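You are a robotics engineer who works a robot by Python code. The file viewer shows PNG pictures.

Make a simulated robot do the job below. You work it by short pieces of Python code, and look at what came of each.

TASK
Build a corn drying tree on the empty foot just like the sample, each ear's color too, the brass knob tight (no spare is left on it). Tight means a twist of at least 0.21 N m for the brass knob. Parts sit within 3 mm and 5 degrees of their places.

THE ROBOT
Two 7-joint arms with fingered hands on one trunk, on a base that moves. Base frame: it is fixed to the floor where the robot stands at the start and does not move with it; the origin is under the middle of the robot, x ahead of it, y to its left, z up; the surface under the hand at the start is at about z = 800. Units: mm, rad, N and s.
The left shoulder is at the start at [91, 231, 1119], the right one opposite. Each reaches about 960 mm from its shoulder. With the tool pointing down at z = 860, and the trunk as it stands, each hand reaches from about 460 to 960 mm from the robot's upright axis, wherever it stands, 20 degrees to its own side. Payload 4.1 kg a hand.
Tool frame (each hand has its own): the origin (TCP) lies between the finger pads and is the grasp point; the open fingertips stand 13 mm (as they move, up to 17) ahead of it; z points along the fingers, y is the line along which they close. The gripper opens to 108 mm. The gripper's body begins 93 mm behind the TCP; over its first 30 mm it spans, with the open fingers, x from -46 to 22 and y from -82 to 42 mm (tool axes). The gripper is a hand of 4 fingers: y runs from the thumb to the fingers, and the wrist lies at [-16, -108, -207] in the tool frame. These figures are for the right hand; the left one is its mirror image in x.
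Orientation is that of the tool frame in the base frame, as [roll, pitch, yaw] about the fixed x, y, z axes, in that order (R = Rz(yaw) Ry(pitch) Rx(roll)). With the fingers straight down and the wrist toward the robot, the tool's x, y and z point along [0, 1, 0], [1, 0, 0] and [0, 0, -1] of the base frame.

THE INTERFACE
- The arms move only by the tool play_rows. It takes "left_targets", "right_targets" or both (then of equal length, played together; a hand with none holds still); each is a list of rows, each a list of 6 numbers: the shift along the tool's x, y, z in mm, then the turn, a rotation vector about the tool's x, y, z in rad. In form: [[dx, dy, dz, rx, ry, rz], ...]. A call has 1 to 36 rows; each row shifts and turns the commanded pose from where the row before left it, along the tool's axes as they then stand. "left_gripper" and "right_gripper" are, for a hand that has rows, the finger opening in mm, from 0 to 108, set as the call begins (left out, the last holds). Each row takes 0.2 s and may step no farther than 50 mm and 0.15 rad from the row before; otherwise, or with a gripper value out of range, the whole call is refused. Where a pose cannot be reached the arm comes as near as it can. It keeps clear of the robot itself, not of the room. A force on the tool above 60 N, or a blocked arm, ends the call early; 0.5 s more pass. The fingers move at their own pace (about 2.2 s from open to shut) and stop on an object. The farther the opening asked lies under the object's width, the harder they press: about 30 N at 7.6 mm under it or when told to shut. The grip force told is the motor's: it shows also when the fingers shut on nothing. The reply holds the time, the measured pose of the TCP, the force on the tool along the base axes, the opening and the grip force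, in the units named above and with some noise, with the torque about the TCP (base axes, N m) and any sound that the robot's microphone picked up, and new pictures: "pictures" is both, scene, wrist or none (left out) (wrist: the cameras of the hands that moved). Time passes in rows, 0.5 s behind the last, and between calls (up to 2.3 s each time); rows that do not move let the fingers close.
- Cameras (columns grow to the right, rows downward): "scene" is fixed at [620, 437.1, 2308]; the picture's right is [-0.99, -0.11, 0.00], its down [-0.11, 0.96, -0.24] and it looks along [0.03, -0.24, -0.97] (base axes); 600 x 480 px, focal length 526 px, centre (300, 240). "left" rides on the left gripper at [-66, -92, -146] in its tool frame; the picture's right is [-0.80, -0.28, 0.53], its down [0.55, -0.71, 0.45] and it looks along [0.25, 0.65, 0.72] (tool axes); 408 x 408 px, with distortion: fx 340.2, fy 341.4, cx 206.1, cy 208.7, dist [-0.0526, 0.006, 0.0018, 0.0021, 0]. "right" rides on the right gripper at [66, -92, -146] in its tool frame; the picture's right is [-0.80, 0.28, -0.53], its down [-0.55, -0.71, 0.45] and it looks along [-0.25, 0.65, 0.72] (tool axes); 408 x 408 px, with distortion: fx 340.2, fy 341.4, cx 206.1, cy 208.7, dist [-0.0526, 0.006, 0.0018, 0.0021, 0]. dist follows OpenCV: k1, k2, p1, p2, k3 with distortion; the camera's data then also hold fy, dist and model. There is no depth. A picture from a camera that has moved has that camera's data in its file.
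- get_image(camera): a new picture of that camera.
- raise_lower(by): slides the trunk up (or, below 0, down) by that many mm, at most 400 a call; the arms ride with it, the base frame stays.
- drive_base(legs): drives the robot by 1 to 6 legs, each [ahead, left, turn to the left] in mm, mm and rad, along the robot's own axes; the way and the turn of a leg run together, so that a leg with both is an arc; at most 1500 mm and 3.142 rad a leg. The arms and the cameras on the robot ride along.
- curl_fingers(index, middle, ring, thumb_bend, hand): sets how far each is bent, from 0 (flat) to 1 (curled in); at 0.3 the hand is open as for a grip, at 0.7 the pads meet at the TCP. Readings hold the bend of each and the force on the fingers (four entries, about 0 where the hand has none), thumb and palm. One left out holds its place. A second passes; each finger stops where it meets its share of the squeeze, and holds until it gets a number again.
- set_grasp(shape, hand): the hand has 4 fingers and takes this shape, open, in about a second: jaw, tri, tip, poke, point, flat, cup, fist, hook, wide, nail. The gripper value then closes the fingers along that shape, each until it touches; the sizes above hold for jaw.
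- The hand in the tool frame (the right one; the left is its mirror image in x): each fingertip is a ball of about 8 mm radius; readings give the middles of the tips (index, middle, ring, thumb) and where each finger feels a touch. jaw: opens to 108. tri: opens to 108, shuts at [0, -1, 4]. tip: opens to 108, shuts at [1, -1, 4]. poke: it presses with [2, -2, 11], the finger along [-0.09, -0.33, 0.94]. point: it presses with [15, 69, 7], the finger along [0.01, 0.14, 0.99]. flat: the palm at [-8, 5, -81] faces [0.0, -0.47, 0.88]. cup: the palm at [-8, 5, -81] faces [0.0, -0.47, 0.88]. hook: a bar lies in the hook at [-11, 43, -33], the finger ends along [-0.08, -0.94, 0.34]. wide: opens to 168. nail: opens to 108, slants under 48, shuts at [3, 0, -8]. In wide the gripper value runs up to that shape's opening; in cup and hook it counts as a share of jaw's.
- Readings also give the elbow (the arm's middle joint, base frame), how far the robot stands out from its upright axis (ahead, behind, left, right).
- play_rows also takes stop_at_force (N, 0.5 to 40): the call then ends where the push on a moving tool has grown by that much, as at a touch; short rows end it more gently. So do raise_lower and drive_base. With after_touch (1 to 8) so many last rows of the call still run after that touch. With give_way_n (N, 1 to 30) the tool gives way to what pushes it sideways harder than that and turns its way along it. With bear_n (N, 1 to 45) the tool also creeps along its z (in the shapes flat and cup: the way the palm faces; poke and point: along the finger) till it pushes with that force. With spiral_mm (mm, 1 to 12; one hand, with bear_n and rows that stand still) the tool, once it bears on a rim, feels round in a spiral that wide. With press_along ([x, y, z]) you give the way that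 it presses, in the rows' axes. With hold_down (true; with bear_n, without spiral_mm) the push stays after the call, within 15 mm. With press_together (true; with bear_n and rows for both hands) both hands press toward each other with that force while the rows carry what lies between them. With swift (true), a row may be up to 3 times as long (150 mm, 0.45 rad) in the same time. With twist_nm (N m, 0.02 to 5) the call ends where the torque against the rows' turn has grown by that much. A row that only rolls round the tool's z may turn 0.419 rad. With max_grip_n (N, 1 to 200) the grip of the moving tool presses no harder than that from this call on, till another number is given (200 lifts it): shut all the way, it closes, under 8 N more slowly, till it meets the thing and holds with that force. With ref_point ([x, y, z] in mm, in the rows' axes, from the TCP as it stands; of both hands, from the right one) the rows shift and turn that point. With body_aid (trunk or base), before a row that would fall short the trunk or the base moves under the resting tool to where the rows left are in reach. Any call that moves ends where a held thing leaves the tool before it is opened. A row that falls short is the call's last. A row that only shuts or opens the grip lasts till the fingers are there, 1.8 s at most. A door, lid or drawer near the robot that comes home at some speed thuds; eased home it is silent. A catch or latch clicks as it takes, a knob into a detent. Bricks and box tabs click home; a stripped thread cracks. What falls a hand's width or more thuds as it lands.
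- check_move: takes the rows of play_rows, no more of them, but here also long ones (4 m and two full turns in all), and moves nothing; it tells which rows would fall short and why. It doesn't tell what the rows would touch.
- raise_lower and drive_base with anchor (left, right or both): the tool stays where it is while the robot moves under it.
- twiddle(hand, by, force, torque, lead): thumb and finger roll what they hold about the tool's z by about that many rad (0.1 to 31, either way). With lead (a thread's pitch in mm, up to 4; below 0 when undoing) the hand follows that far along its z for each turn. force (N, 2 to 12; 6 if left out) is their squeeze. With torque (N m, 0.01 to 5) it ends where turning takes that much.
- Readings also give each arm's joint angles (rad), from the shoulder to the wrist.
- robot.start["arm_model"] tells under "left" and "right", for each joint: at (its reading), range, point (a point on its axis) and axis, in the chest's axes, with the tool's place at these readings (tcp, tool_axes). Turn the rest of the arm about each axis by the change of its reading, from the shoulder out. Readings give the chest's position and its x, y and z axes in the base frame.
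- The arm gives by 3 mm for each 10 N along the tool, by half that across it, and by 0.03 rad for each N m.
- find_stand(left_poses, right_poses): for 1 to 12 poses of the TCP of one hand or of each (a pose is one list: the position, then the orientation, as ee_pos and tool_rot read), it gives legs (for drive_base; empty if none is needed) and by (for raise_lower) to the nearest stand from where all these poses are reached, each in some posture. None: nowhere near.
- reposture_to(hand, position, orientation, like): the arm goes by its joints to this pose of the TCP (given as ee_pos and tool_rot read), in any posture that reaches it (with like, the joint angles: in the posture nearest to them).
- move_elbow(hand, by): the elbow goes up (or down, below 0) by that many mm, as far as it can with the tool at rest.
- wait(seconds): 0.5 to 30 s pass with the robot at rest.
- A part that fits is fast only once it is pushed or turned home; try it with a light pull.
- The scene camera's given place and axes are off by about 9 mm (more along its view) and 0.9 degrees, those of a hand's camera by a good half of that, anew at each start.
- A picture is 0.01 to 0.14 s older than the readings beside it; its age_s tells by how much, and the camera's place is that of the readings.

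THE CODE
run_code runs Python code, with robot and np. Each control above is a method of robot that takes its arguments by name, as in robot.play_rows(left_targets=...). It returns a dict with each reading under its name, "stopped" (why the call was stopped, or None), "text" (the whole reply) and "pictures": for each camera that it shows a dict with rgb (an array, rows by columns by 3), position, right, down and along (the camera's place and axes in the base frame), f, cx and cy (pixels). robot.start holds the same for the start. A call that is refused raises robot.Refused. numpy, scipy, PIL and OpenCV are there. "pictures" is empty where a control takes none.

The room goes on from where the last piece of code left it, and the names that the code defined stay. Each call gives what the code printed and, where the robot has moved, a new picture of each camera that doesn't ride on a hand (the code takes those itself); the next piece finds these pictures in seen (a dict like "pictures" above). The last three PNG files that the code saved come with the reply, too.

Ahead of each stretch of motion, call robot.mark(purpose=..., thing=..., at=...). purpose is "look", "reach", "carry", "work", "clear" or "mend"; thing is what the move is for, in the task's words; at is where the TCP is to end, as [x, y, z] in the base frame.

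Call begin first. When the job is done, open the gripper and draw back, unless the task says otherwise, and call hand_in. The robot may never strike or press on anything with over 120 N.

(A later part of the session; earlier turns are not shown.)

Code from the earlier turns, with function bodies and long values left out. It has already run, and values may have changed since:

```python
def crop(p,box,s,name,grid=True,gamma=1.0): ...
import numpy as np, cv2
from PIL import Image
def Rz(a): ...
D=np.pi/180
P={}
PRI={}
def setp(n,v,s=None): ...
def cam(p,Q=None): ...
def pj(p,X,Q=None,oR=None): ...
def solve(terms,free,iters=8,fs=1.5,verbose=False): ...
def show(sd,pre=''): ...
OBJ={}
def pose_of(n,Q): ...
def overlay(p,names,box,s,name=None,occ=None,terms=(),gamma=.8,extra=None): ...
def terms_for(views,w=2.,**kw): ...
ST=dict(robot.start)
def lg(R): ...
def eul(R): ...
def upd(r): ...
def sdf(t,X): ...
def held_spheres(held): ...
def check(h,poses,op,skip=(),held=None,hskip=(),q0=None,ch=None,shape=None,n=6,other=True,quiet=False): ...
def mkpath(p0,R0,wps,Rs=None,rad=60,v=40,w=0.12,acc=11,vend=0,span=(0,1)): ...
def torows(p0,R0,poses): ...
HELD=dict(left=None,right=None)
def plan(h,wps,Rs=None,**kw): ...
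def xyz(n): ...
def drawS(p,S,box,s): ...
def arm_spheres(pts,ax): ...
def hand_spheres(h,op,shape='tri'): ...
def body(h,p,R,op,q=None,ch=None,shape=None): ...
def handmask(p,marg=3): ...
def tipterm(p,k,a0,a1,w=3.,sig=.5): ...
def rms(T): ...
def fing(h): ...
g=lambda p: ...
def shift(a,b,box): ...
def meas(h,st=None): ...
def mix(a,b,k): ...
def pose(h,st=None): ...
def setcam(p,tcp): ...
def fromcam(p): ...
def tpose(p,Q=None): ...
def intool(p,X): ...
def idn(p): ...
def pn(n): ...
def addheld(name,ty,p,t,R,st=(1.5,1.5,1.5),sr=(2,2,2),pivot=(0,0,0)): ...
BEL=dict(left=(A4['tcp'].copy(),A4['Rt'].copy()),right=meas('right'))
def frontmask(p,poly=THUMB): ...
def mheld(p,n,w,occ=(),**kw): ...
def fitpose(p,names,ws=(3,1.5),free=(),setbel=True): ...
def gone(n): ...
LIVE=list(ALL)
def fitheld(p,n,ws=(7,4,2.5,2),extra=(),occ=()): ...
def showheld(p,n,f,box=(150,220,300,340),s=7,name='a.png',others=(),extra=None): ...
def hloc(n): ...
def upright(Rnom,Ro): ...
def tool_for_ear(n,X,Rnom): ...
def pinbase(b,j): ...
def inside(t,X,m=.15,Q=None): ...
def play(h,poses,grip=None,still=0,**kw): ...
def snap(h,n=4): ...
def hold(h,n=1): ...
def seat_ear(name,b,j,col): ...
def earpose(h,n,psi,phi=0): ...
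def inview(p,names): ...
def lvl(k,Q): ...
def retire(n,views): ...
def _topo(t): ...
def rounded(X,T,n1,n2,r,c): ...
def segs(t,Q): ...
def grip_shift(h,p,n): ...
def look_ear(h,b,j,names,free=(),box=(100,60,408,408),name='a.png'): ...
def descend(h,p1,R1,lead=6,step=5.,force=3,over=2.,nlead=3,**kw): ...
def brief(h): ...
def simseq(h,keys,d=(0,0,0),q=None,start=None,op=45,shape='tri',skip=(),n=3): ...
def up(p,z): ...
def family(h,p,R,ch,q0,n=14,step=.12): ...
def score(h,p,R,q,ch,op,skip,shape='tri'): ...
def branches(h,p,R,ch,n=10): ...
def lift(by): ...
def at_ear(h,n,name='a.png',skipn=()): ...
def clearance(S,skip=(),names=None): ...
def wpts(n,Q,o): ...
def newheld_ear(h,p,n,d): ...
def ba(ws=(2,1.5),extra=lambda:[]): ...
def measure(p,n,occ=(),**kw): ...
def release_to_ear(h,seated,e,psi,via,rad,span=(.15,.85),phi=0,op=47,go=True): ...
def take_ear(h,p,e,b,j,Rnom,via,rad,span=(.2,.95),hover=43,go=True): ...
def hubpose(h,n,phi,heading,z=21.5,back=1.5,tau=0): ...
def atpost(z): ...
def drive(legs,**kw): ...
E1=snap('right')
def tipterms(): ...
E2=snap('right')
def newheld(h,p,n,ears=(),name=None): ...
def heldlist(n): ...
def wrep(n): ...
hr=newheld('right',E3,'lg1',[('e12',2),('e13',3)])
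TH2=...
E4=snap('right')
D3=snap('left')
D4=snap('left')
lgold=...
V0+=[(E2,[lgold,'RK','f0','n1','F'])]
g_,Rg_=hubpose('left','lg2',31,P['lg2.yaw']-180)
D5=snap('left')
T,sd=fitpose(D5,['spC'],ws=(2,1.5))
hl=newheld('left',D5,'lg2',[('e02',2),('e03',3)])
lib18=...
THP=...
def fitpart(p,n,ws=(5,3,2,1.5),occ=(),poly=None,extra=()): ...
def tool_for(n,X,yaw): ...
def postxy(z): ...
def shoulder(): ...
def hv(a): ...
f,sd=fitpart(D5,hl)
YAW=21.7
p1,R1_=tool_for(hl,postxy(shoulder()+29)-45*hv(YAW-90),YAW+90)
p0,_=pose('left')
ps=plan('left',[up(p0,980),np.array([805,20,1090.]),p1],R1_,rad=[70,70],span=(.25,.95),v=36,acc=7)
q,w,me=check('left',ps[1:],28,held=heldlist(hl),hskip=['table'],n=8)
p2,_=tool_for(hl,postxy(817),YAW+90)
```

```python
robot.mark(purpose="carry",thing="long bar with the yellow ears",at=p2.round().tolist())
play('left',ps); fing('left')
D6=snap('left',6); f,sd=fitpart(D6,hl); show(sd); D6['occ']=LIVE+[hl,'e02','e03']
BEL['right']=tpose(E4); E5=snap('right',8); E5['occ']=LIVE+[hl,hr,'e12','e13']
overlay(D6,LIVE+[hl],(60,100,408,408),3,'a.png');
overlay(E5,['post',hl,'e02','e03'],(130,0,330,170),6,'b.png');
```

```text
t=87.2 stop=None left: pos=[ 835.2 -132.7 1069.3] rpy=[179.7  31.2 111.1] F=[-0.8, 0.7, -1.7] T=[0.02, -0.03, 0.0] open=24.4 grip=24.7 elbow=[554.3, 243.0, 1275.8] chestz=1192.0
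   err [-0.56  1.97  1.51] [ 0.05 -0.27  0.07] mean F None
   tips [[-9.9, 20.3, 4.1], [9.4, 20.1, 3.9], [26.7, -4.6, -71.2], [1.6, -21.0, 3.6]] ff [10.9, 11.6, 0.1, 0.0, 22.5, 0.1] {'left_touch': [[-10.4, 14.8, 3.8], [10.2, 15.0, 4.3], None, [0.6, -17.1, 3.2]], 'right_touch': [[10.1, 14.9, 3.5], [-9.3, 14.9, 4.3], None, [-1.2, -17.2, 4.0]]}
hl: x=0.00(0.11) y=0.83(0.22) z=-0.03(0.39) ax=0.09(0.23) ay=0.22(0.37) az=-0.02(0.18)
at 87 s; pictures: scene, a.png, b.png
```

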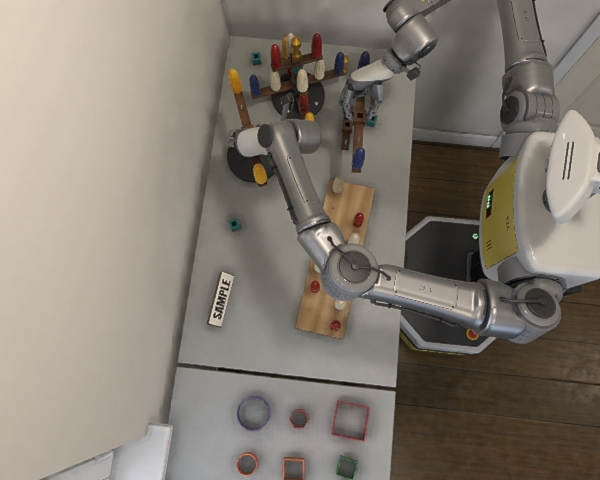

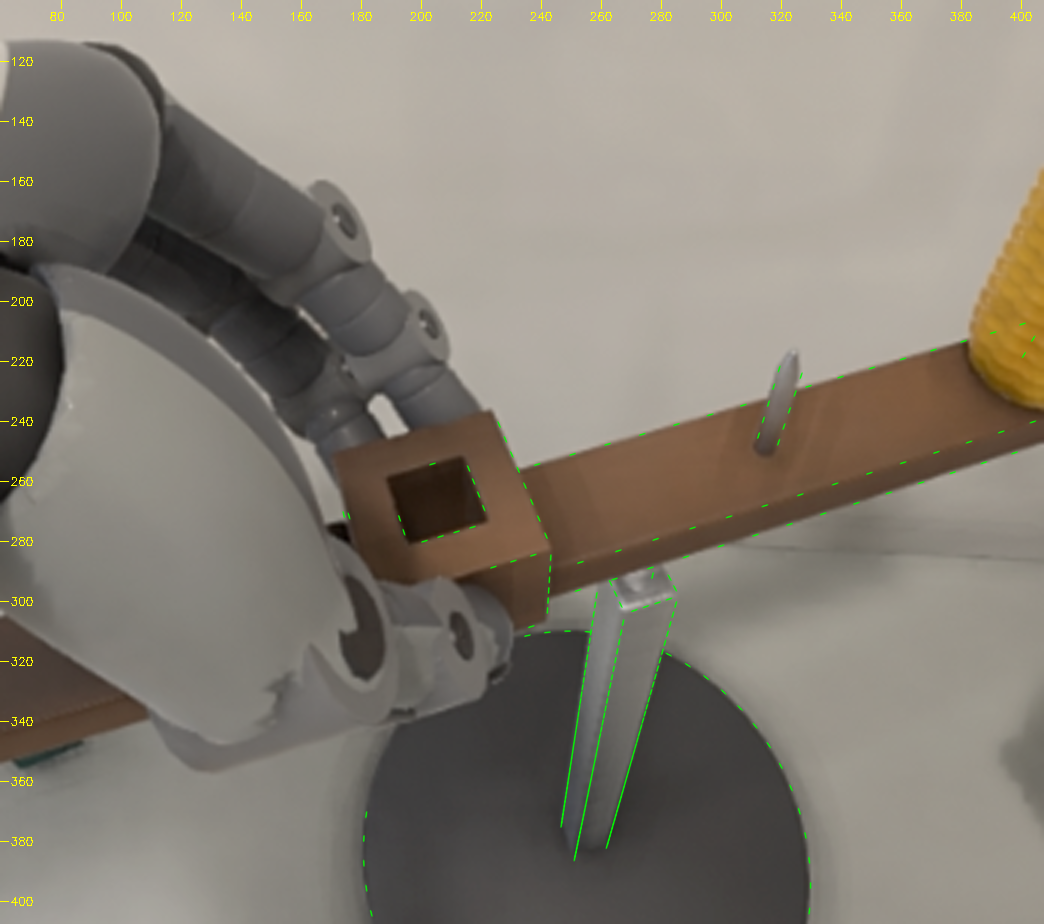

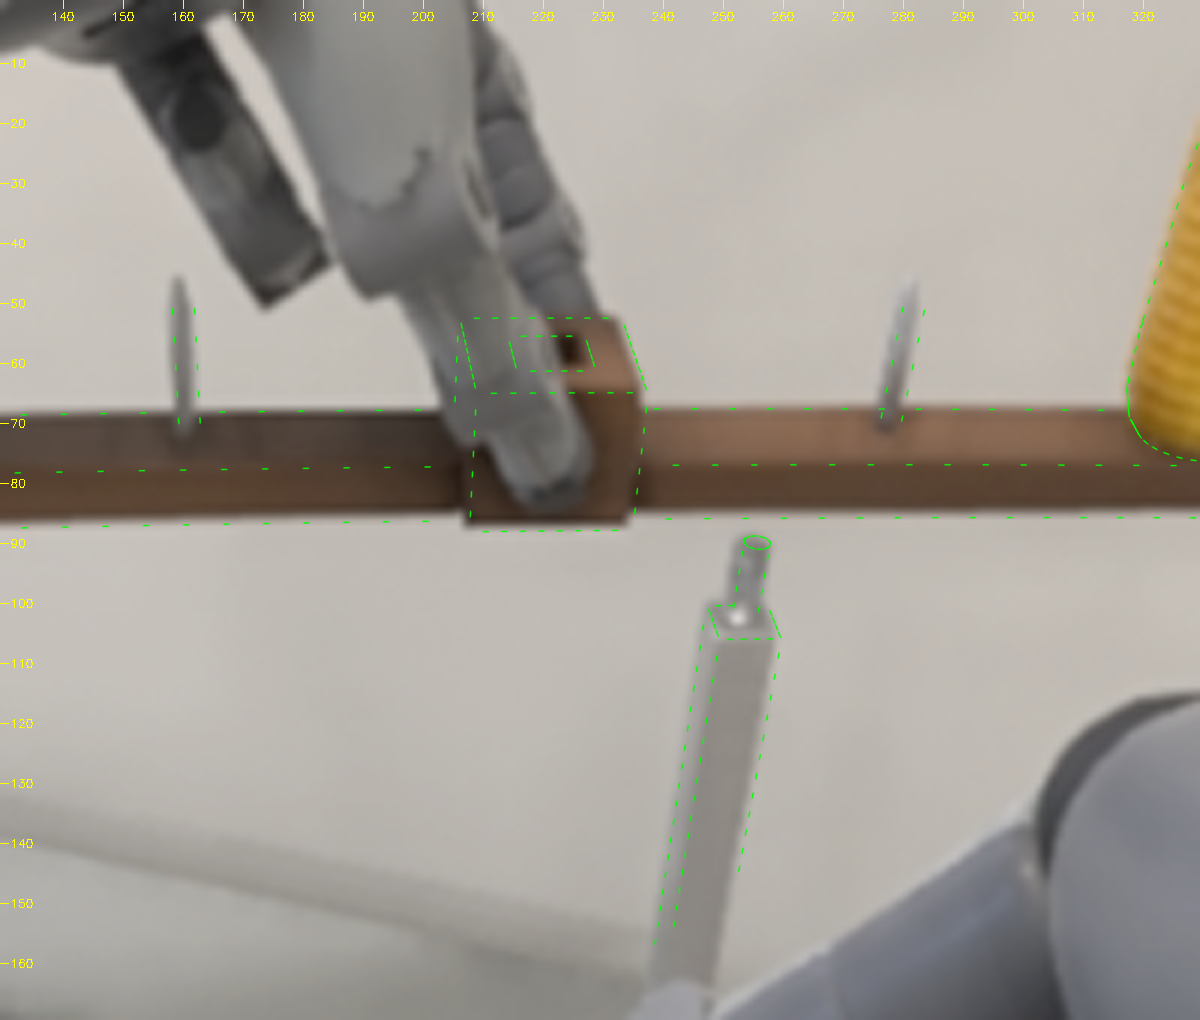

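```python
lib19=r'''
def othermask(p,marg=2):
    h='left' if p['cam']=='right' else 'right'; S,_=body(h,*pose(h),max(ST[h+'_opening'],20)); o,R=cam(p); uv=pj(p,S[:,:3]); z=(S[:,:3]-o)@R[:,2]
    for a,r,zz in zip(uv,S[:,3],z):
        if zz>30 and np.abs(a).max()<900: cv2.circle(p['mask'],(int(round(a[0])),int(round(a[1]))),int(round(r*340/zz+marg)),1,-1)
def stereo(pa,n,pb,statics,staticsb=None,ws=(3,2,1.5),free=()):
    ears=[e for e,j in OBJ[n].get('ears',[])]; OBJ[n]['p']=pa
    for w in ws:
        fa=mheld(pa,n,w,ears+[x for x in statics if x=='post'],thr=4); T=[fa]+terms_for([(pa,statics)],w); fr=pn(n)+idn(pa)+list(free)
        if pb is not None: T+=terms_for([(pb,[n]+list(statics if staticsb is None else staticsb))],w); fr+=idn(pb)
        sd=solve(T,fr,iters=5)
    BEL[pa['cam']]=tpose(pa)
    if pb is not None: BEL[pb['cam']]=tpose(pb)
    t,R=pose_of(n,P); Rp=Rz(P['F.yaw']*D); d=Rp.T@(t-postxy(shoulder())); yaw=(np.arctan2(R[1,0],R[0,0])/D-P['F.yaw']+45)%90-45
    print('rms %.2f'%rms(T),[(f.p['cam'][0],f.n,len(f.q)) for f in T]); print('part from shoulder (post axes)',d,'yaw %.2f'%yaw,'tilt',R[:2,2]/D,'| in hand',[round(P[k],2) for k in pn(n)])
    return T,sd
def both(pa,n,pb,T,names,ba=(110,170,350,408),bb=None,name='a.png'):
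    m=pa['mask']; pa['mask']=pa['front']; a=overlay(pa,[n]+names,ba,4,None,terms=T); pa['mask']=m
    if pb is not None:
        c=pj(pb,postxy(shoulder()))[0]; x0,y0=int(np.clip(c[0]-60,0,408-119)),int(np.clip(c[1]-60,0,408-119)); b=overlay(pb,[n]+names,(x0,y0,x0+119,y0+119),8,None,terms=T)
        H=max(a.shape[0],b.shape[0]); a=np.hstack([np.pad(x,((0,H-x.shape[0]),(0,0),(0,0))) for x in(a,b)])
    Image.fromarray(a).save(name)
'''
open('lib19.py','w').write(lib19); exec(lib19)
othermask(E5)
PRI['F.yaw']=(21.6,1.); PRI['F.x']=(P['F.x'],.3); PRI['F.y']=(P['F.y'],.3); PRI['post.h']=(P['post.h'],.4); PRI['post.w']=(7,.1); PRI['post.sr']=(3,.3); PRI['post.sh']=(17.5,.6)
PRI['hl.z']=(0,.4)
T,sd=stereo(D6,hl,E5,['post','F'],['post','F','spC','f0'],free=['F.x','F.y','F.yaw','post.h','post.w','post.sr','post.sh']); show(sd)
both(D6,hl,E5,T,['post','F'])
Image.fromarray(np.hstack([crop(D6,(245,275,300,330),16,None,gamma=.8),crop(E5,(226,75,281,130),16,None,gamma=1.3)])).save('b.png')
```

```text
rms 0.41 [('l', 'hl', 87), ('l', 'post', 121), ('l', 'F', 20), ('r', 'hl', 126), ('r', 'post', 55), ('r', 'F', 14), ('r', 'spC', 33), ('r', 'f0', 95)]
part from shoulder (post axes) [-0.56 45.16 29.04] yaw 0.48 tilt [0.17 0.51] | in hand [np.float64(0.03), np.float64(0.85), np.float64(0.05), np.float64(0.29), np.float64(0.26), np.float64(-0.03), np.float64(0.05)]
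hl: x=0.03(0.07) y=0.85(0.14) z=0.05(0.24) ax=0.29(0.20) ay=0.26(0.10) az=-0.03(0.06)
i29: tx=0.42(0.30) ty=0.00(0.23) tz=0.09(0.34) rx=-0.05(0.04) ry=0.14(0.07) rz=-0.03(0.14)
F: x=852.43(0.24) y=-178.87(0.19) yaw=20.79(0.73)
post: h=217.43(0.30) w=7.02(0.04) sr=3.58(0.15) sh=16.45(0.34)
i30: tx=-0.10(0.23) ty=-0.81(0.24) tz=-0.07(0.45) rx=0.03(0.05) ry=0.02(0.06) rz=-0.01(0.03)
at 87 s; pictures: a.png, b.png
```

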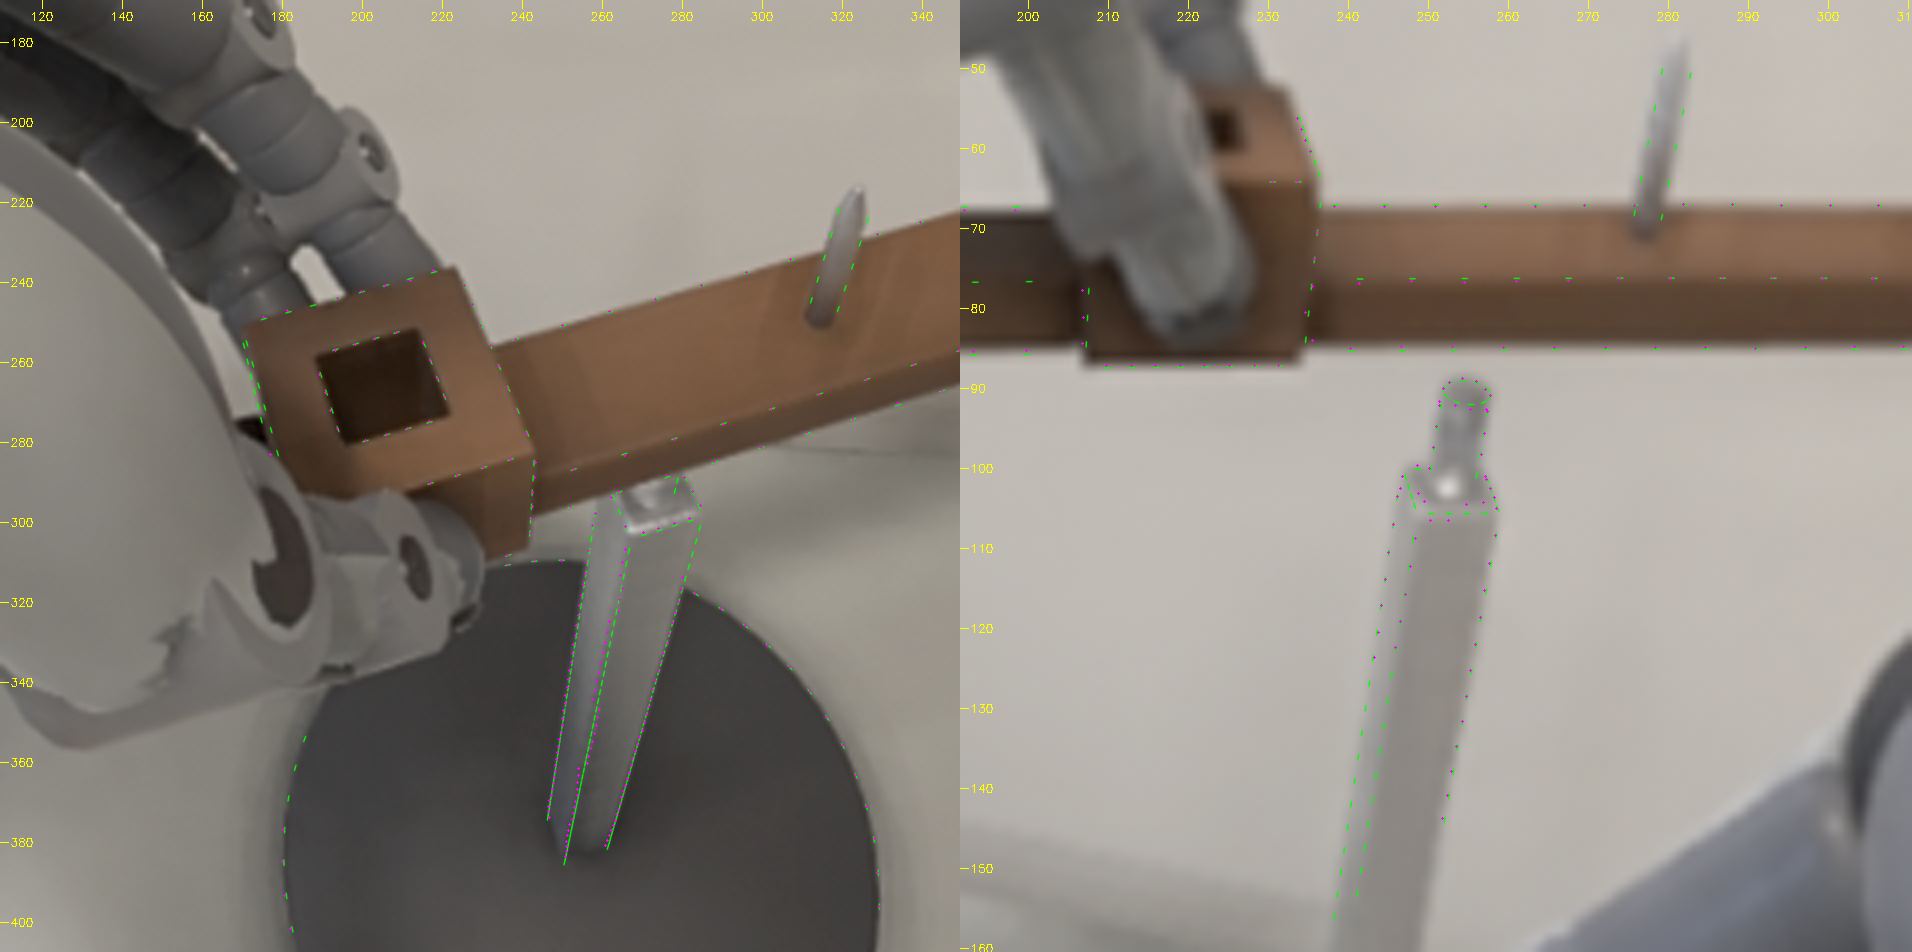

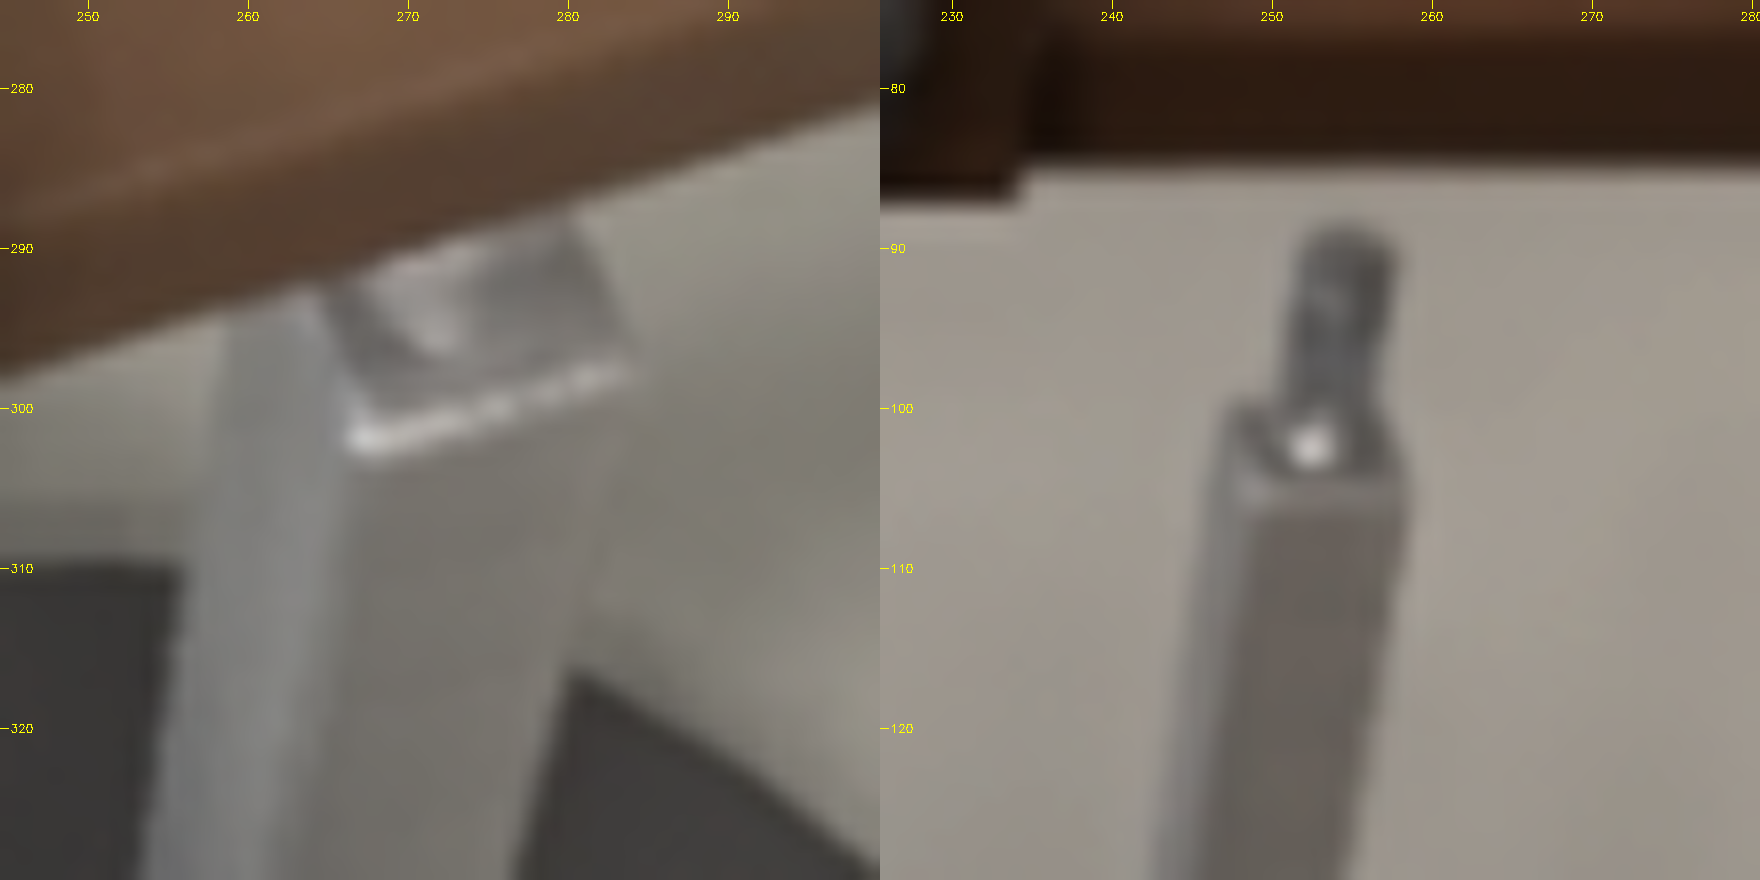

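```python
P['F.yaw']=21.4; PRI['F.yaw']=(21.4,.5)
p1,R1_=tool_for(hl,postxy(shoulder()+5),P['F.yaw']+90); p0,_=pose('left')
ps=plan('left',[up(p1,p0[2]-2),p1],R1_,rad=7,v=13,acc=5,span=(0,.6))
print([np.round(p-p1,1).tolist() for p,R in ps])
play('left',ps[:-2]); r=play('left',ps[-2:],stop_at_force=3)
D7=snap('left',6); D7['occ']=LIVE+[hl,'e02','e03']; D7['front']=frontmask(D7,THP['left']); E6=snap('right',8); E6['occ']=LIVE+[hl,hr,'e12','e13']; othermask(E6)
T,sd=stereo(D7,hl,E6,['post','F'],['post','F','spC','f0']); both(D7,hl,E6,T,['post','F'])
```

```text
[[-15.4, 39.5, 23.9], [-12.9, 33.0, 23.6], [-9.0, 22.9, 23.1], [-4.7, 12.0, 22.6], [-0.6, 1.6, 20.3], [0.0, 0.0, 9.9], [0.0, 0.0, 2.9], [0.0, 0.0, 0.0]]
t=89.7 stop=None left: pos=[ 851.8 -175.9 1052.2] rpy=[179.3  30.8 111. ] F=[-0.9, -0.3, -1.6] T=[-0.04, -0.02, 0.04] open=23.9 grip=25.4 elbow=[550.0, 191.6, 1258.4] chestz=1192.0
   err [-0.53  0.41 -1.94] [ 0.04 -0.28  0.09] mean F None
t=90.7 stop=None left: pos=[ 852.2 -175.3 1041.9] rpy=[179.3  30.8 111. ] F=[-0.3, 0.2, -1.4] T=[-0.01, -0.03, -0.03] open=23.9 grip=24.8 elbow=[549.7, 192.2, 1252.6] chestz=1192.0
   err [-0.13  1.01 -2.32] [ 0.04 -0.28  0.09] mean F None
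rms 0.38 [('l', 'hl', 85), ('l', 'post', 40), ('l', 'F', 18), ('r', 'hl', 132), ('r', 'post', 33), ('r', 'F', 15), ('r', 'spC', 33), ('r', 'f0', 96)]
part from shoulder (post axes) [-0.06  0.12  3.71] yaw -1.07 tilt [-0.18  0.13] | in hand [np.float64(-0.33), np.float64(0.75), np.float64(0.12), np.float64(0.08), np.float64(0.5), np.float64(-1.16), np.float64(0.05)]
at 91 s; pictures: scene, a.png
```

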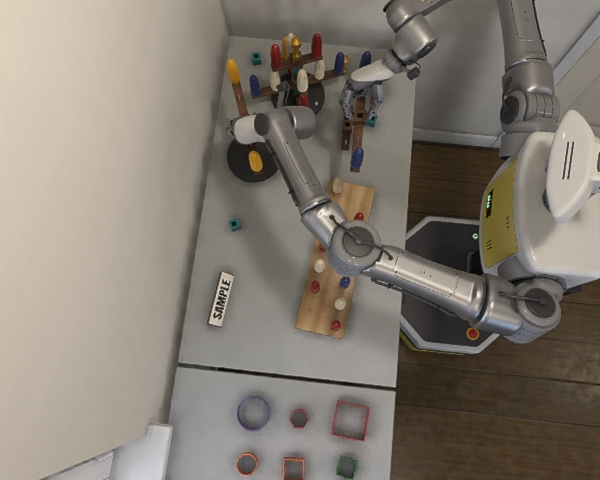

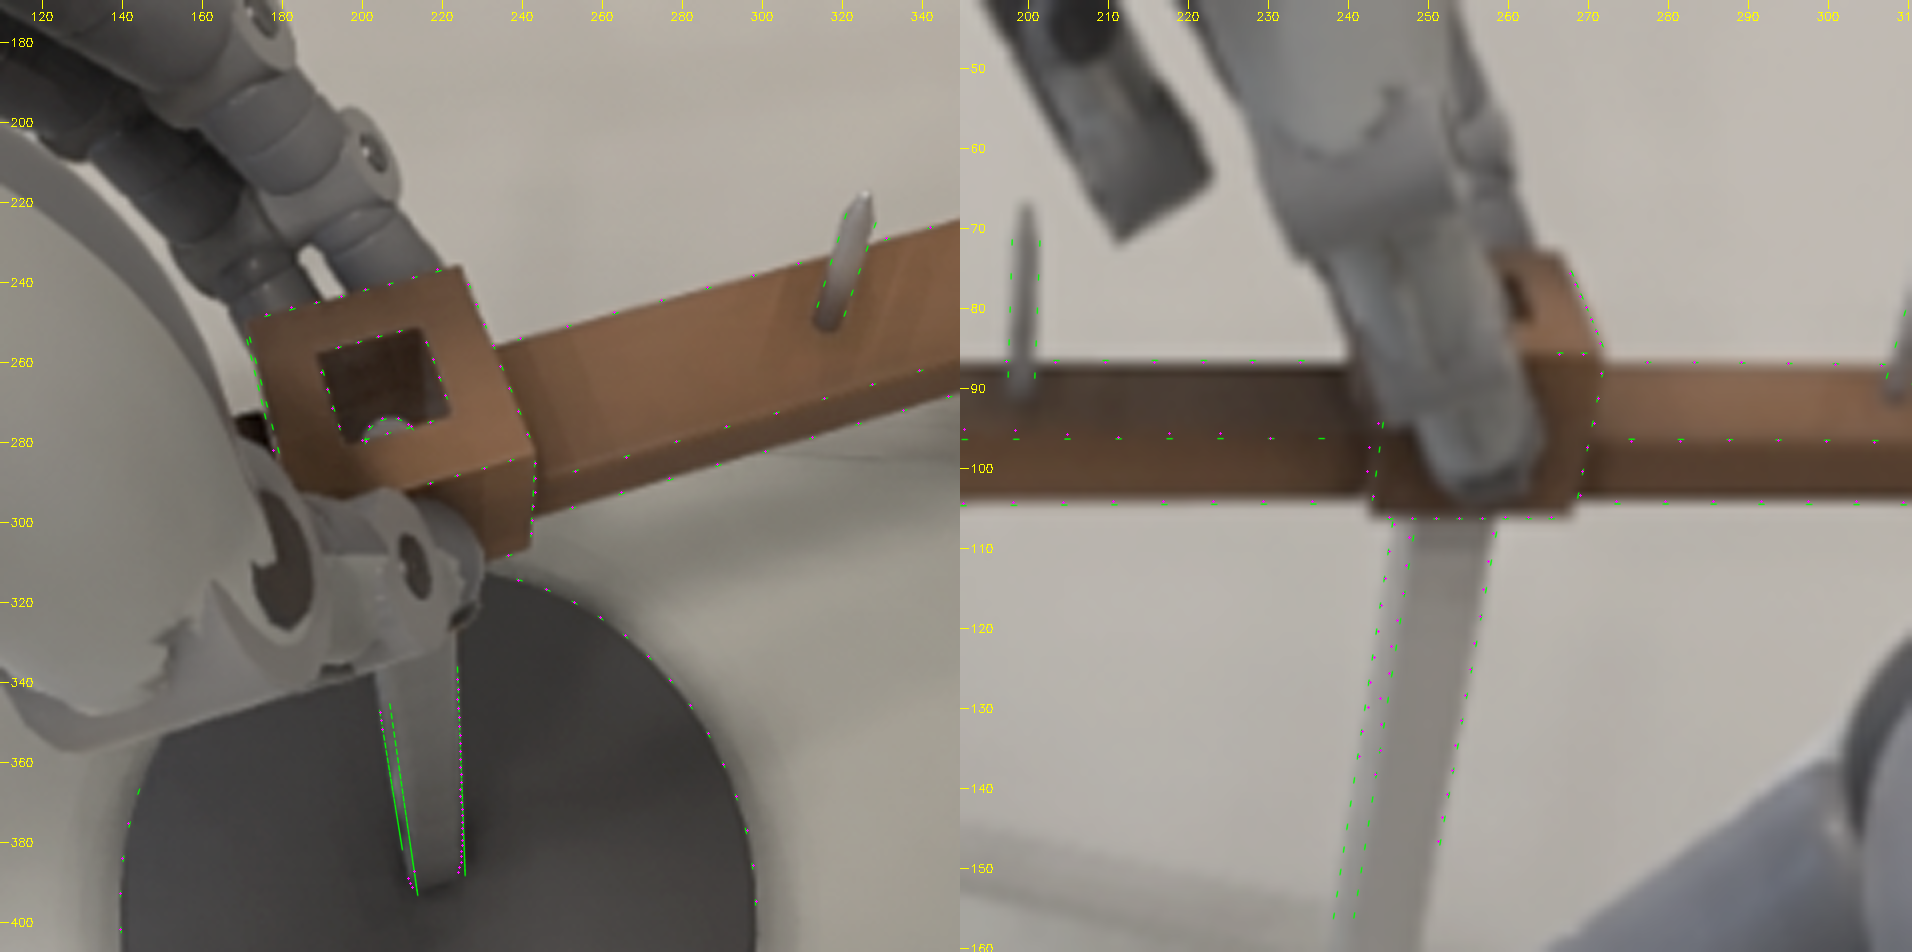

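```python
p1,R1_=tool_for(hl,postxy(shoulder()),P['F.yaw']+90); p0,_=pose('left')
ps=[(p1+[0,0,z],R1_) for z in(3,1.5,0,-1.5,-3.5,-6,-10,-15,-20,-25,-30)]
r=play('left',ps,stop_at_force=4); print(pose('left')[0]-p1)
D8=snap('left',6); D8['occ']=LIVE+[hl,'e02','e03']; D8['front']=frontmask(D8,THP['left']); E7=snap('right',8); E7['occ']=LIVE+[hl,hr,'e12','e13']; othermask(E7)
T,sd=stereo(D8,hl,E7,['post','F'],['post','F','spC','f0']); both(D8,hl,E7,T,['post','F'])
```

```text
t=93.4 stop=None left: pos=[ 852.1 -175.9 1010.1] rpy=[179.6  30.7 112.2] F=[-1.6, 2.4, -0.9] T=[0.01, 0.0, 0.0] open=23.8 grip=23.9 elbow=[549.3, 183.1, 1237.5] chestz=1192.1
   err [0.04 0.13 0.94] [-0.01 -0.31 -0.01] mean F None
[  0.   0. -30.]
rms 0.40 [('l', 'hl', 75), ('l', 'post', 39), ('l', 'F', 18), ('r', 'hl', 94), ('r', 'post', 13), ('r', 'F', 15), ('r', 'spC', 33), ('r', 'f0', 95)]
part from shoulder (post axes) [  0.57  -0.26 -28.95] yaw -0.12 tilt [ 0.2  -0.32] | in hand [np.float64(-0.21), np.float64(0.81), np.float64(0.25), np.float64(0.21), np.float64(0.01), np.float64(-1.27), np.float64(0.05)]
at 93 s; pictures: scene, a.png
```

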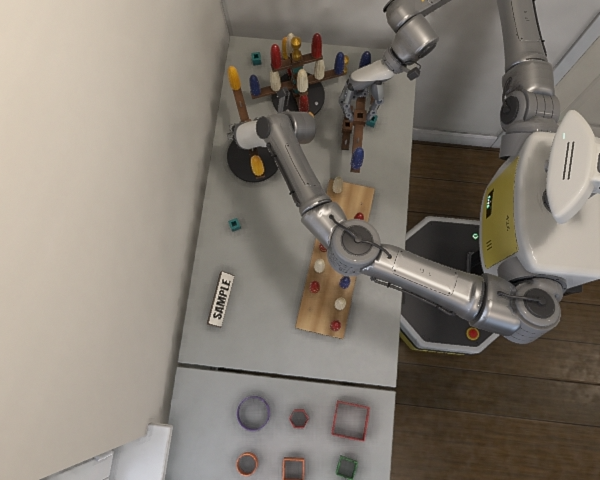

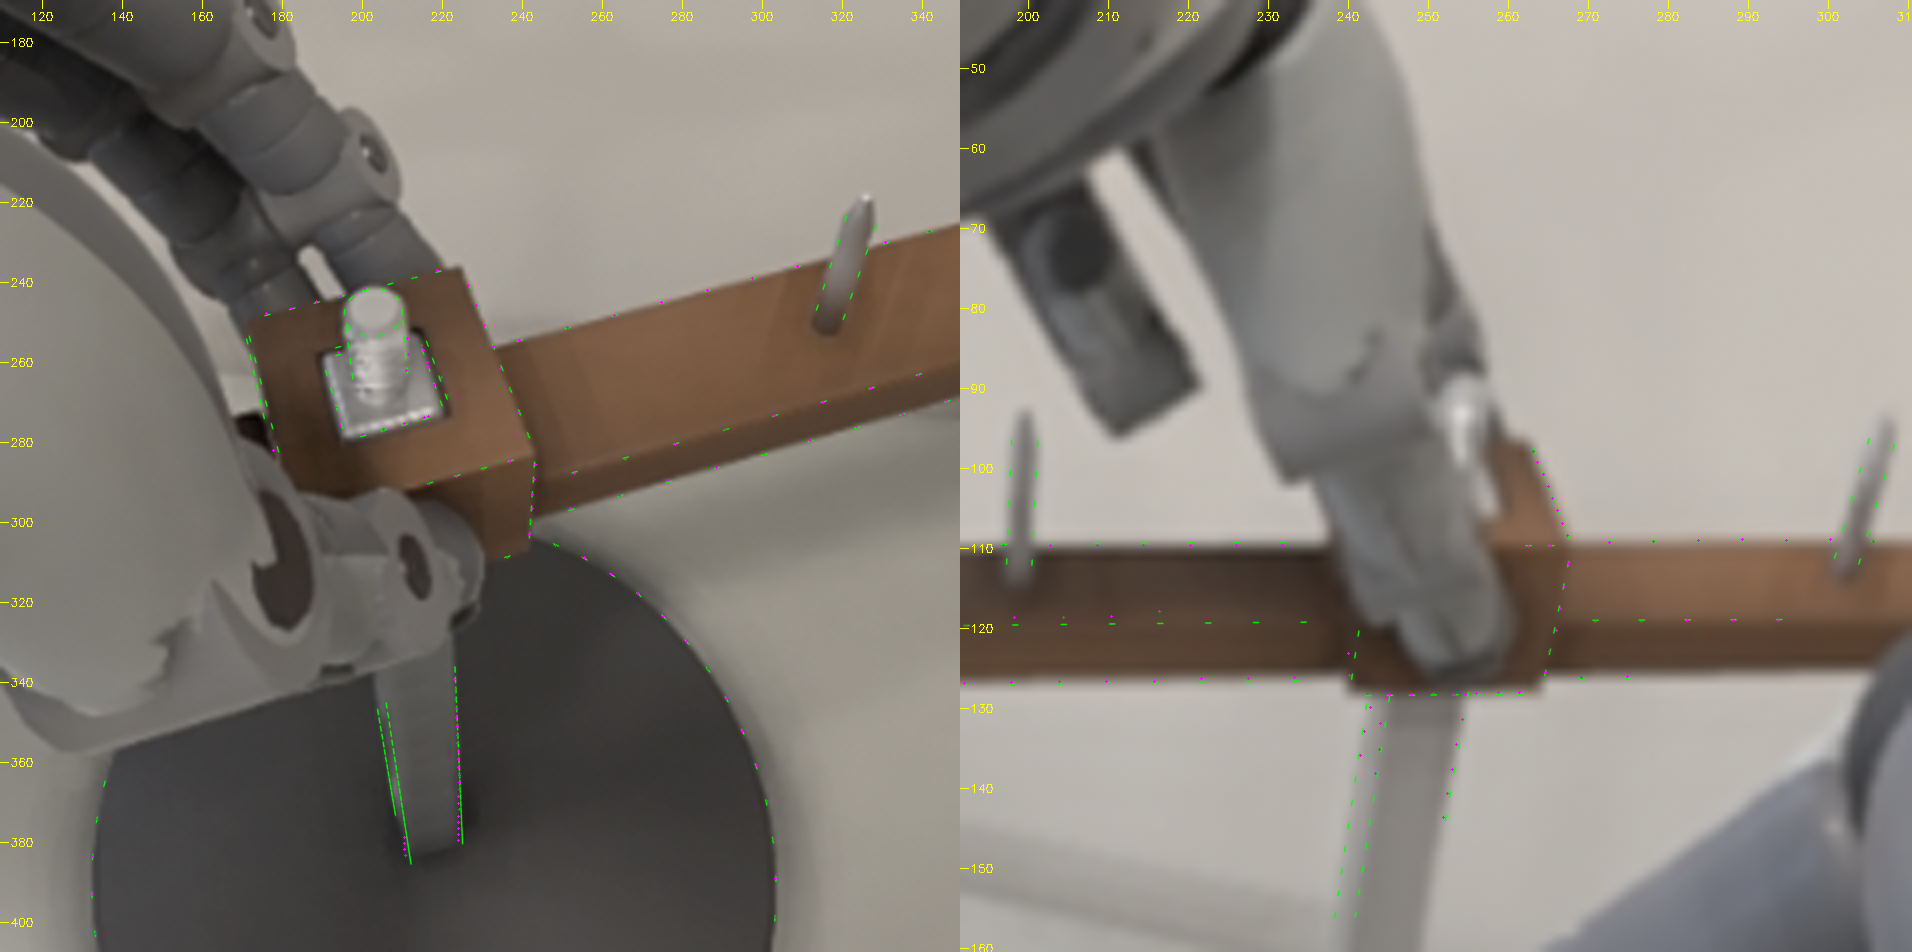

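```python
p0,R0_=pose('left'); zb=pose_of(hl,P)[0][2]; pz=lambda z:np.array([p0[0]-.4,p0[1]+.5,p0[2]+z-zb])
r=play('left',[(pz(z),R0_) for z in np.linspace(zb,905,10)[1:]],stop_at_force=5); fing('left')
D9=snap('left',4); D9['occ']=LIVE+[hl,'e02','e03']; D9['front']=frontmask(D9,THP['left'])
overlay(D9,['post','F'],(0,0,408,408),2,'a.png');
```

```text
t=97.3 stop=stopped in row 9 (left hand): the force on the tool changed  left: pos=[ 851.8 -175.6  932.6] rpy=[179.6  30.7 112.2] F=[1.5, -2.4, -1.9] T=[-0.01, -0.03, -0.02] open=23.9 grip=25.3 elbow=[546.3, 178.7, 1195.2] chestz=1191.1
   err [-0.65  0.15  6.44] [ 0.08 -0.21 -0.01] mean F None
   tips [[-9.9, 20.3, 4.1], [10.3, 19.6, 5.0], [26.7, -4.6, -71.2], [1.6, -21.0, 3.6]] ff [11.3, 11.5, 0.0, 0.0, 22.5, 0.0] {'left_touch': [[-10.1, 15.5, 4.2], [10.0, 14.3, 4.2], None, [1.4, -17.1, 3.7]], 'right_touch': [[10.3, 15.7, 3.6], [-10.3, 15.0, 3.5], None, [-1.7, -16.6, 3.1]]}
at 97 s; pictures: scene, a.png
```

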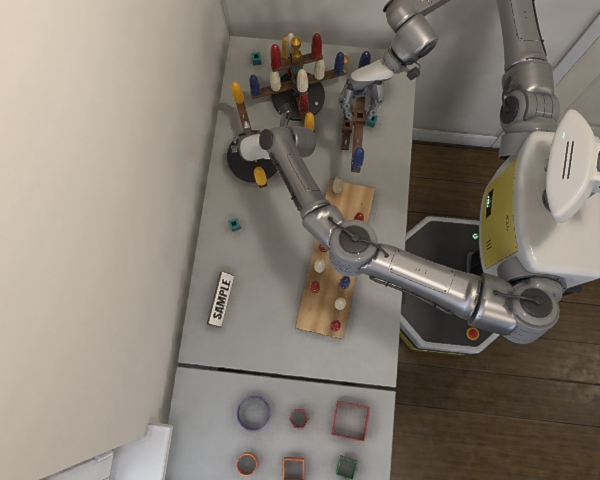

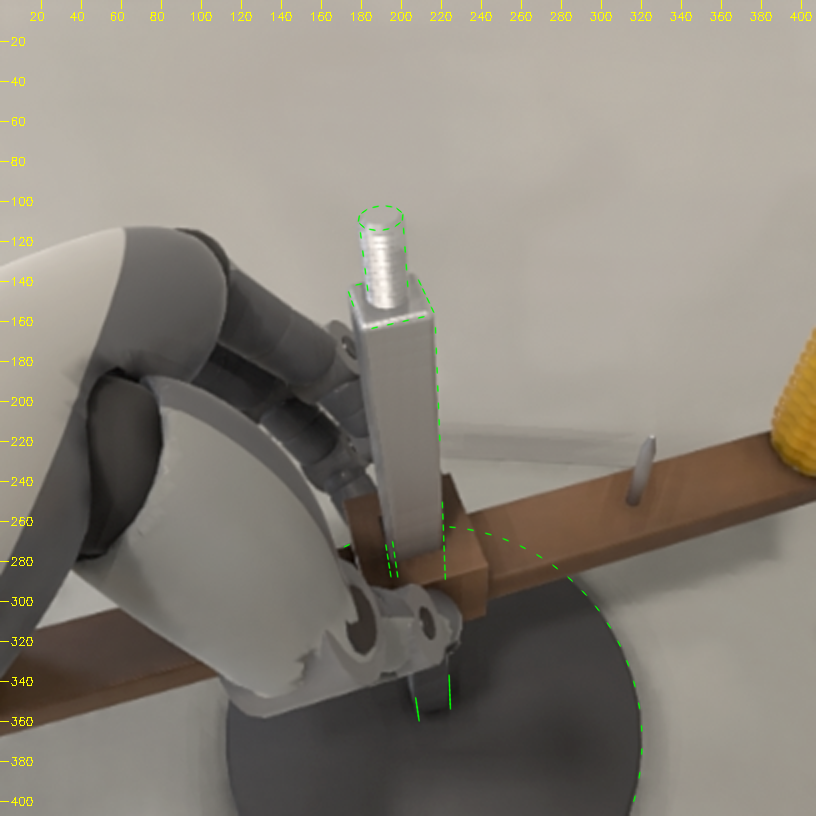

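```python
p0,R0_=pose('left'); zb=p0[2]-(p1[2]-shoulder()); print(zb); pz=lambda z:np.array([p0[0]+.3,p0[1]-.5,p0[2]+z-zb])
r=play('left',[(pz(z),R0_) for z in list(np.linspace(zb,826,10)[1:])+[822,819,816,813,810,808]],stop_at_force=6); fing('left')
print('bar bottom at',pose('left')[0][2]-(p1[2]-shoulder()))
D10=snap('left',4); D10['occ']=LIVE+[hl,'e02','e03']; D10['front']=frontmask(D10,THP['left'])
E8=snap('right',6); E8['occ']=LIVE+[hl,hr,'e12','e13']; othermask(E8)
Image.fromarray(np.hstack([overlay(D10,['post','F'],(0,0,408,408),2,None),overlay(E8,['post','F'],(0,0,408,408),2,None)])).save('a.png')
```

```text
911.278382693302
t=102.2 stop=stopped in row 14 (left hand): the force on the tool changed left: pos=[ 854.1 -174.2  840.1] rpy=[179.6  30.7 112.2] F=[-3.8, 1.3, -0.1] T=[0.01, 0.01, -0.05] open=23.9 grip=25.0 elbow=[528.6, 150.6, 1137.5] chestz=1192.1
   err [ 1.35  2.05 10.8 ] [ 0.08 -0.21 -0.01] mean F None
   tips [[-10.3, 18.2, 3.8], [10.2, 19.6, 4.5], [26.7, -4.6, -71.2], [1.6, -21.0, 3.6]] ff [10.6, 11.1, 0.0, 0.1, 24.4, 0.0] {'left_touch': [[-10.1, 14.9, 4.2], [10.4, 14.0, 4.0], None, [0.9, -17.1, 3.1]], 'right_touch': [[10.3, 15.6, 4.2], [-9.4, 14.8, 4.4], None, [-1.4, -17.0, 3.0]]}
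bar bottom at 818.778382693302
at 102 s; pictures: scene, a.png
```

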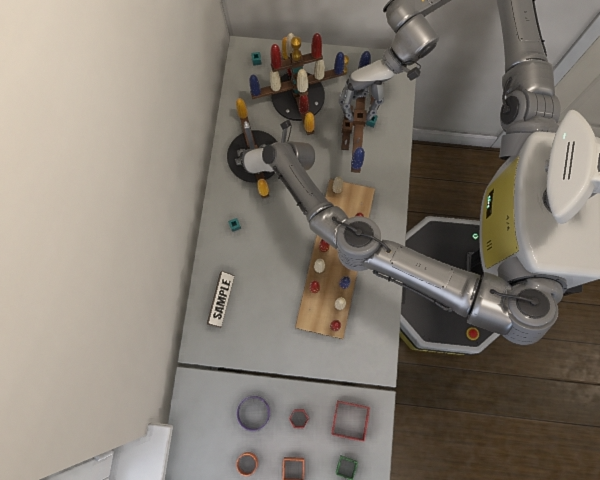

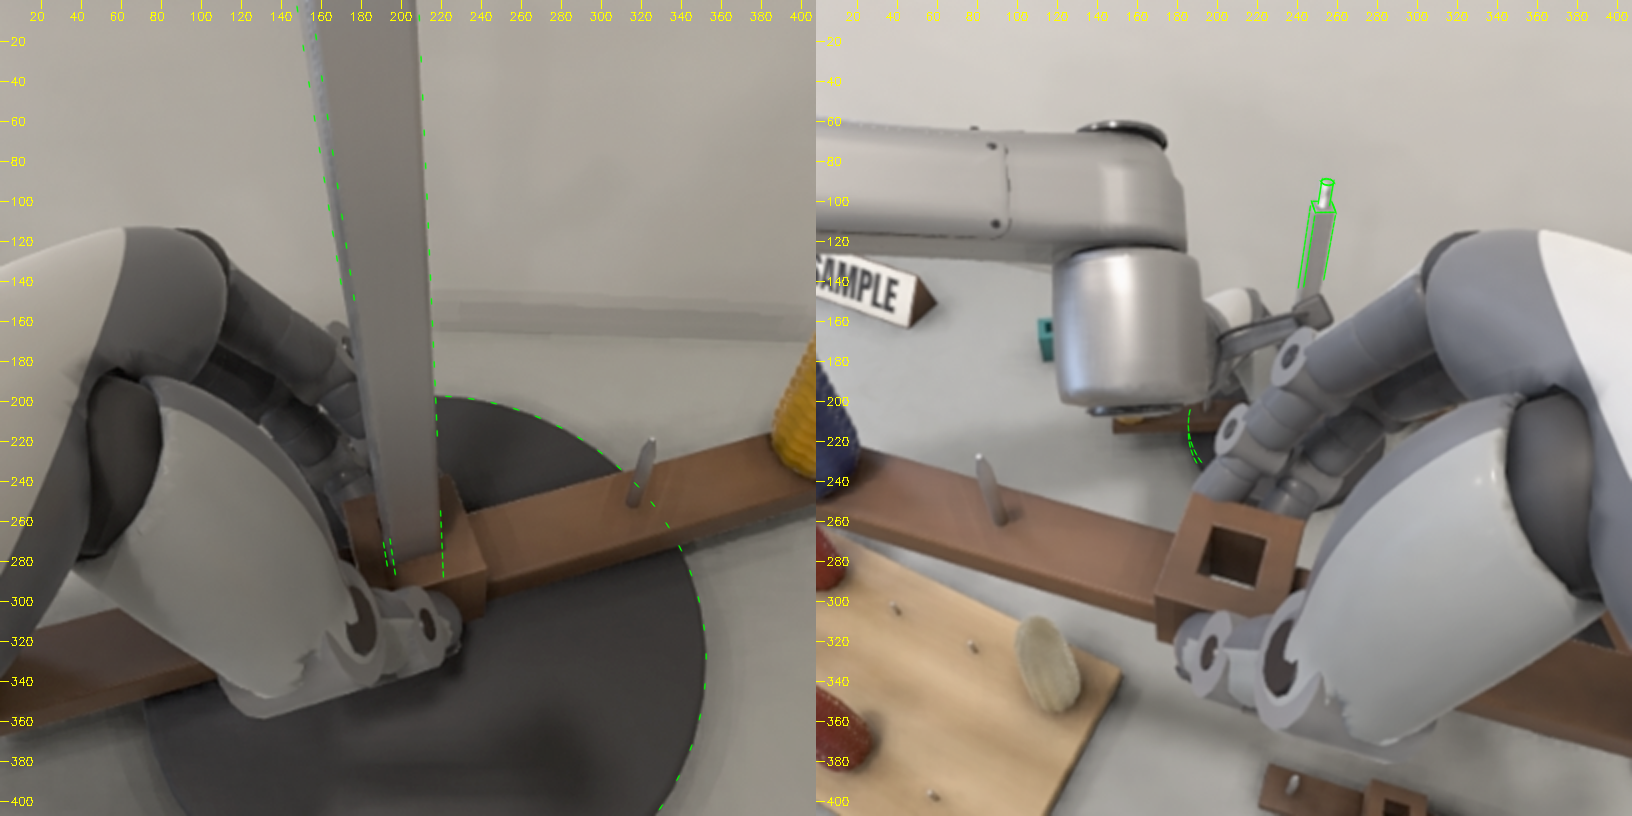

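```python
lib20=r'''
setp('T.z0',818.3,1)
def level(k): return P['T.z0']+k*58.
def mount(name,ty,k,da,ears=()):
    """a part sitting on the new post"""
    OBJ[name]=dict(t=ty,fn=lambda Q:(np.array([Q['F.x']+Q[name+'.x'],Q['F.y']+Q[name+'.y'],Q['T.z0']+58*k+(28 if ty=='sp' else 0)]),Rz((Q['F.yaw']+da+Q[name+'.yaw'])*D)))
    setp(name+'.x',0,.35); setp(name+'.y',0,.35); setp(name+'.yaw',0,1.5); LIVE.append(name)
    for e,j in ears: seat_ear(e,name,j,OBJ[e]['col'])
def clear_list(h,ps,op,names):
    out={}
    for n in names:
        t,R=pose_of(n,P); v=[]
        for p,Rr in ps: S,_=body(h,p,Rr,op); v.append(int((sdf(OBJ[n]['t'],(S[:,:3]-t)@R)-S[:,3]).min()))
        print('   ',n,v)
'''
open('lib20.py','w').write(lib20); exec(lib20)
# refine the post from the close views
D9['mask']=D9['front']; D8['mask']=D8['front']
PRI['post.sr']=(4,.3); PRI['F.yaw']=(21.5,.6)
for w in(2,1.5):
    T=[measure(D9,'post',[],w=w),measure(D9,'F',['post'],w=w),measure(D6,'post',[],w=w),measure(D6,'F',['post'],w=w)]
T=[f for f in T if f is not None]
mount('B0','long',0,90,[('e02',2),('e03',3)]); HELD['left']=None
p0,R0_=pose('left'); g_,Rg_=hubpose('left','spC',31,P['spC.yaw']-90,z=22.5)
bk=-hv(P['F.yaw']-90)
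ps=plan('left',[p0+[0,0,75]+6*bk,np.array([850,-90,985.]),g_+[-3,0,120],g_],Rg_,rad=[45,45,50],span=(.25,.8),acc=8,v=36)
q,w,me=check('left',ps,50,n=8); clear_list('left',ps,50,['post','e02','B0'])
```

```text
17 rows, ikerr 0.1, q_end [ 1.4  0.5 -1.6  1.1 -2.4  0.8 -1.1], elbow [ 552.  344. 1153.] | table:6@16fing, B0:8@0fing, F:11@0fing, spC:11@14fing, post:15@0hand, e02:21@0hand, wallx:66@16fing, sign:66@16hand
    post [15, 16, 16, 15, 18, 34, 59, 88, 117, 147, 176, 191, 187, 184, 184, 183, 183]
    e02 [20, 22, 28, 38, 51, 51, 58, 45, 39, 49, 68, 80, 80, 80, 79, 80, 80]
    B0 [7, 8, 19, 41, 71, 83, 98, 106, 99, 99, 105, 103, 89, 79, 76, 75, 75]
at 102 s; pictures: none, as the robot has not moved
```

```python
robot.mark(purpose="clear",thing="long bar with the yellow ears",at=(p0+[0,0,75]).round().tolist())
play('left',[],grip=50,still=1)
robot.mark(purpose="reach",thing="spacer",at=g_.round().tolist())
play('left',ps)
G1=snap('left',6); names=inview(G1,LIVE); print(names)
PRI['F.x']=(P['F.x'],1); PRI['F.y']=(P['F.y'],1)
T,sd=fitpose(G1,['spC','F','post','B0','e02'],ws=(4,2,1.5),free=pn('B0')); show(sd)
print('world err',tpose(G1)[0]-g_,lg(tpose(G1)[1]@Rg_.T)/D)
overlay(G1,LIVE,(0,0,408,408),3,'a.png',terms=T);
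S6=snap('scene',6); overlay(S6,['F','post','B0','e02','e03'],(210,90,310,200),8,'b.png');
```

```text
t=103.9 stop=None left: pos=[ 853.1 -176.3  838.8] rpy=[179.6  30.7 112.2] F=[1.0, 0.4, 1.3] T=[0.01, -0.03, -0.01] open=50.1 grip=0.0 elbow=[529.8, 148.4, 1136.9] chestz=1192.1
   err [ 0.35 -0.05 -1.27] [ 0.08 -0.21 -0.01] mean F [-1.32, 0.37, 0.39]
t=107.8 stop=None left: pos=[881.9  50.1 822.8] rpy=[179.6  31.  117.8] F=[0.1, 0.1, 0.5] T=[0.01, -0.02, -0.01] open=50.1 grip=0.0 elbow=[554.9, 345.6, 1151.8] chestz=1191.6
   err [ 0.47  0.22 -0.24] [ 0.15 -0.28 -0.04] mean F None
['spC', 'e02']
i38: tx=-0.56(0.27) ty=-0.60(0.07) tz=-0.57(0.45) rx=-0.01(0.18) ry=0.11(0.18) rz=-0.03(0.18)
world err [-0.13 -0.75 -0.8 ] [ 0.1  -0.04 -0.04]
at 108 s; pictures: scene, a.png, b.png
```

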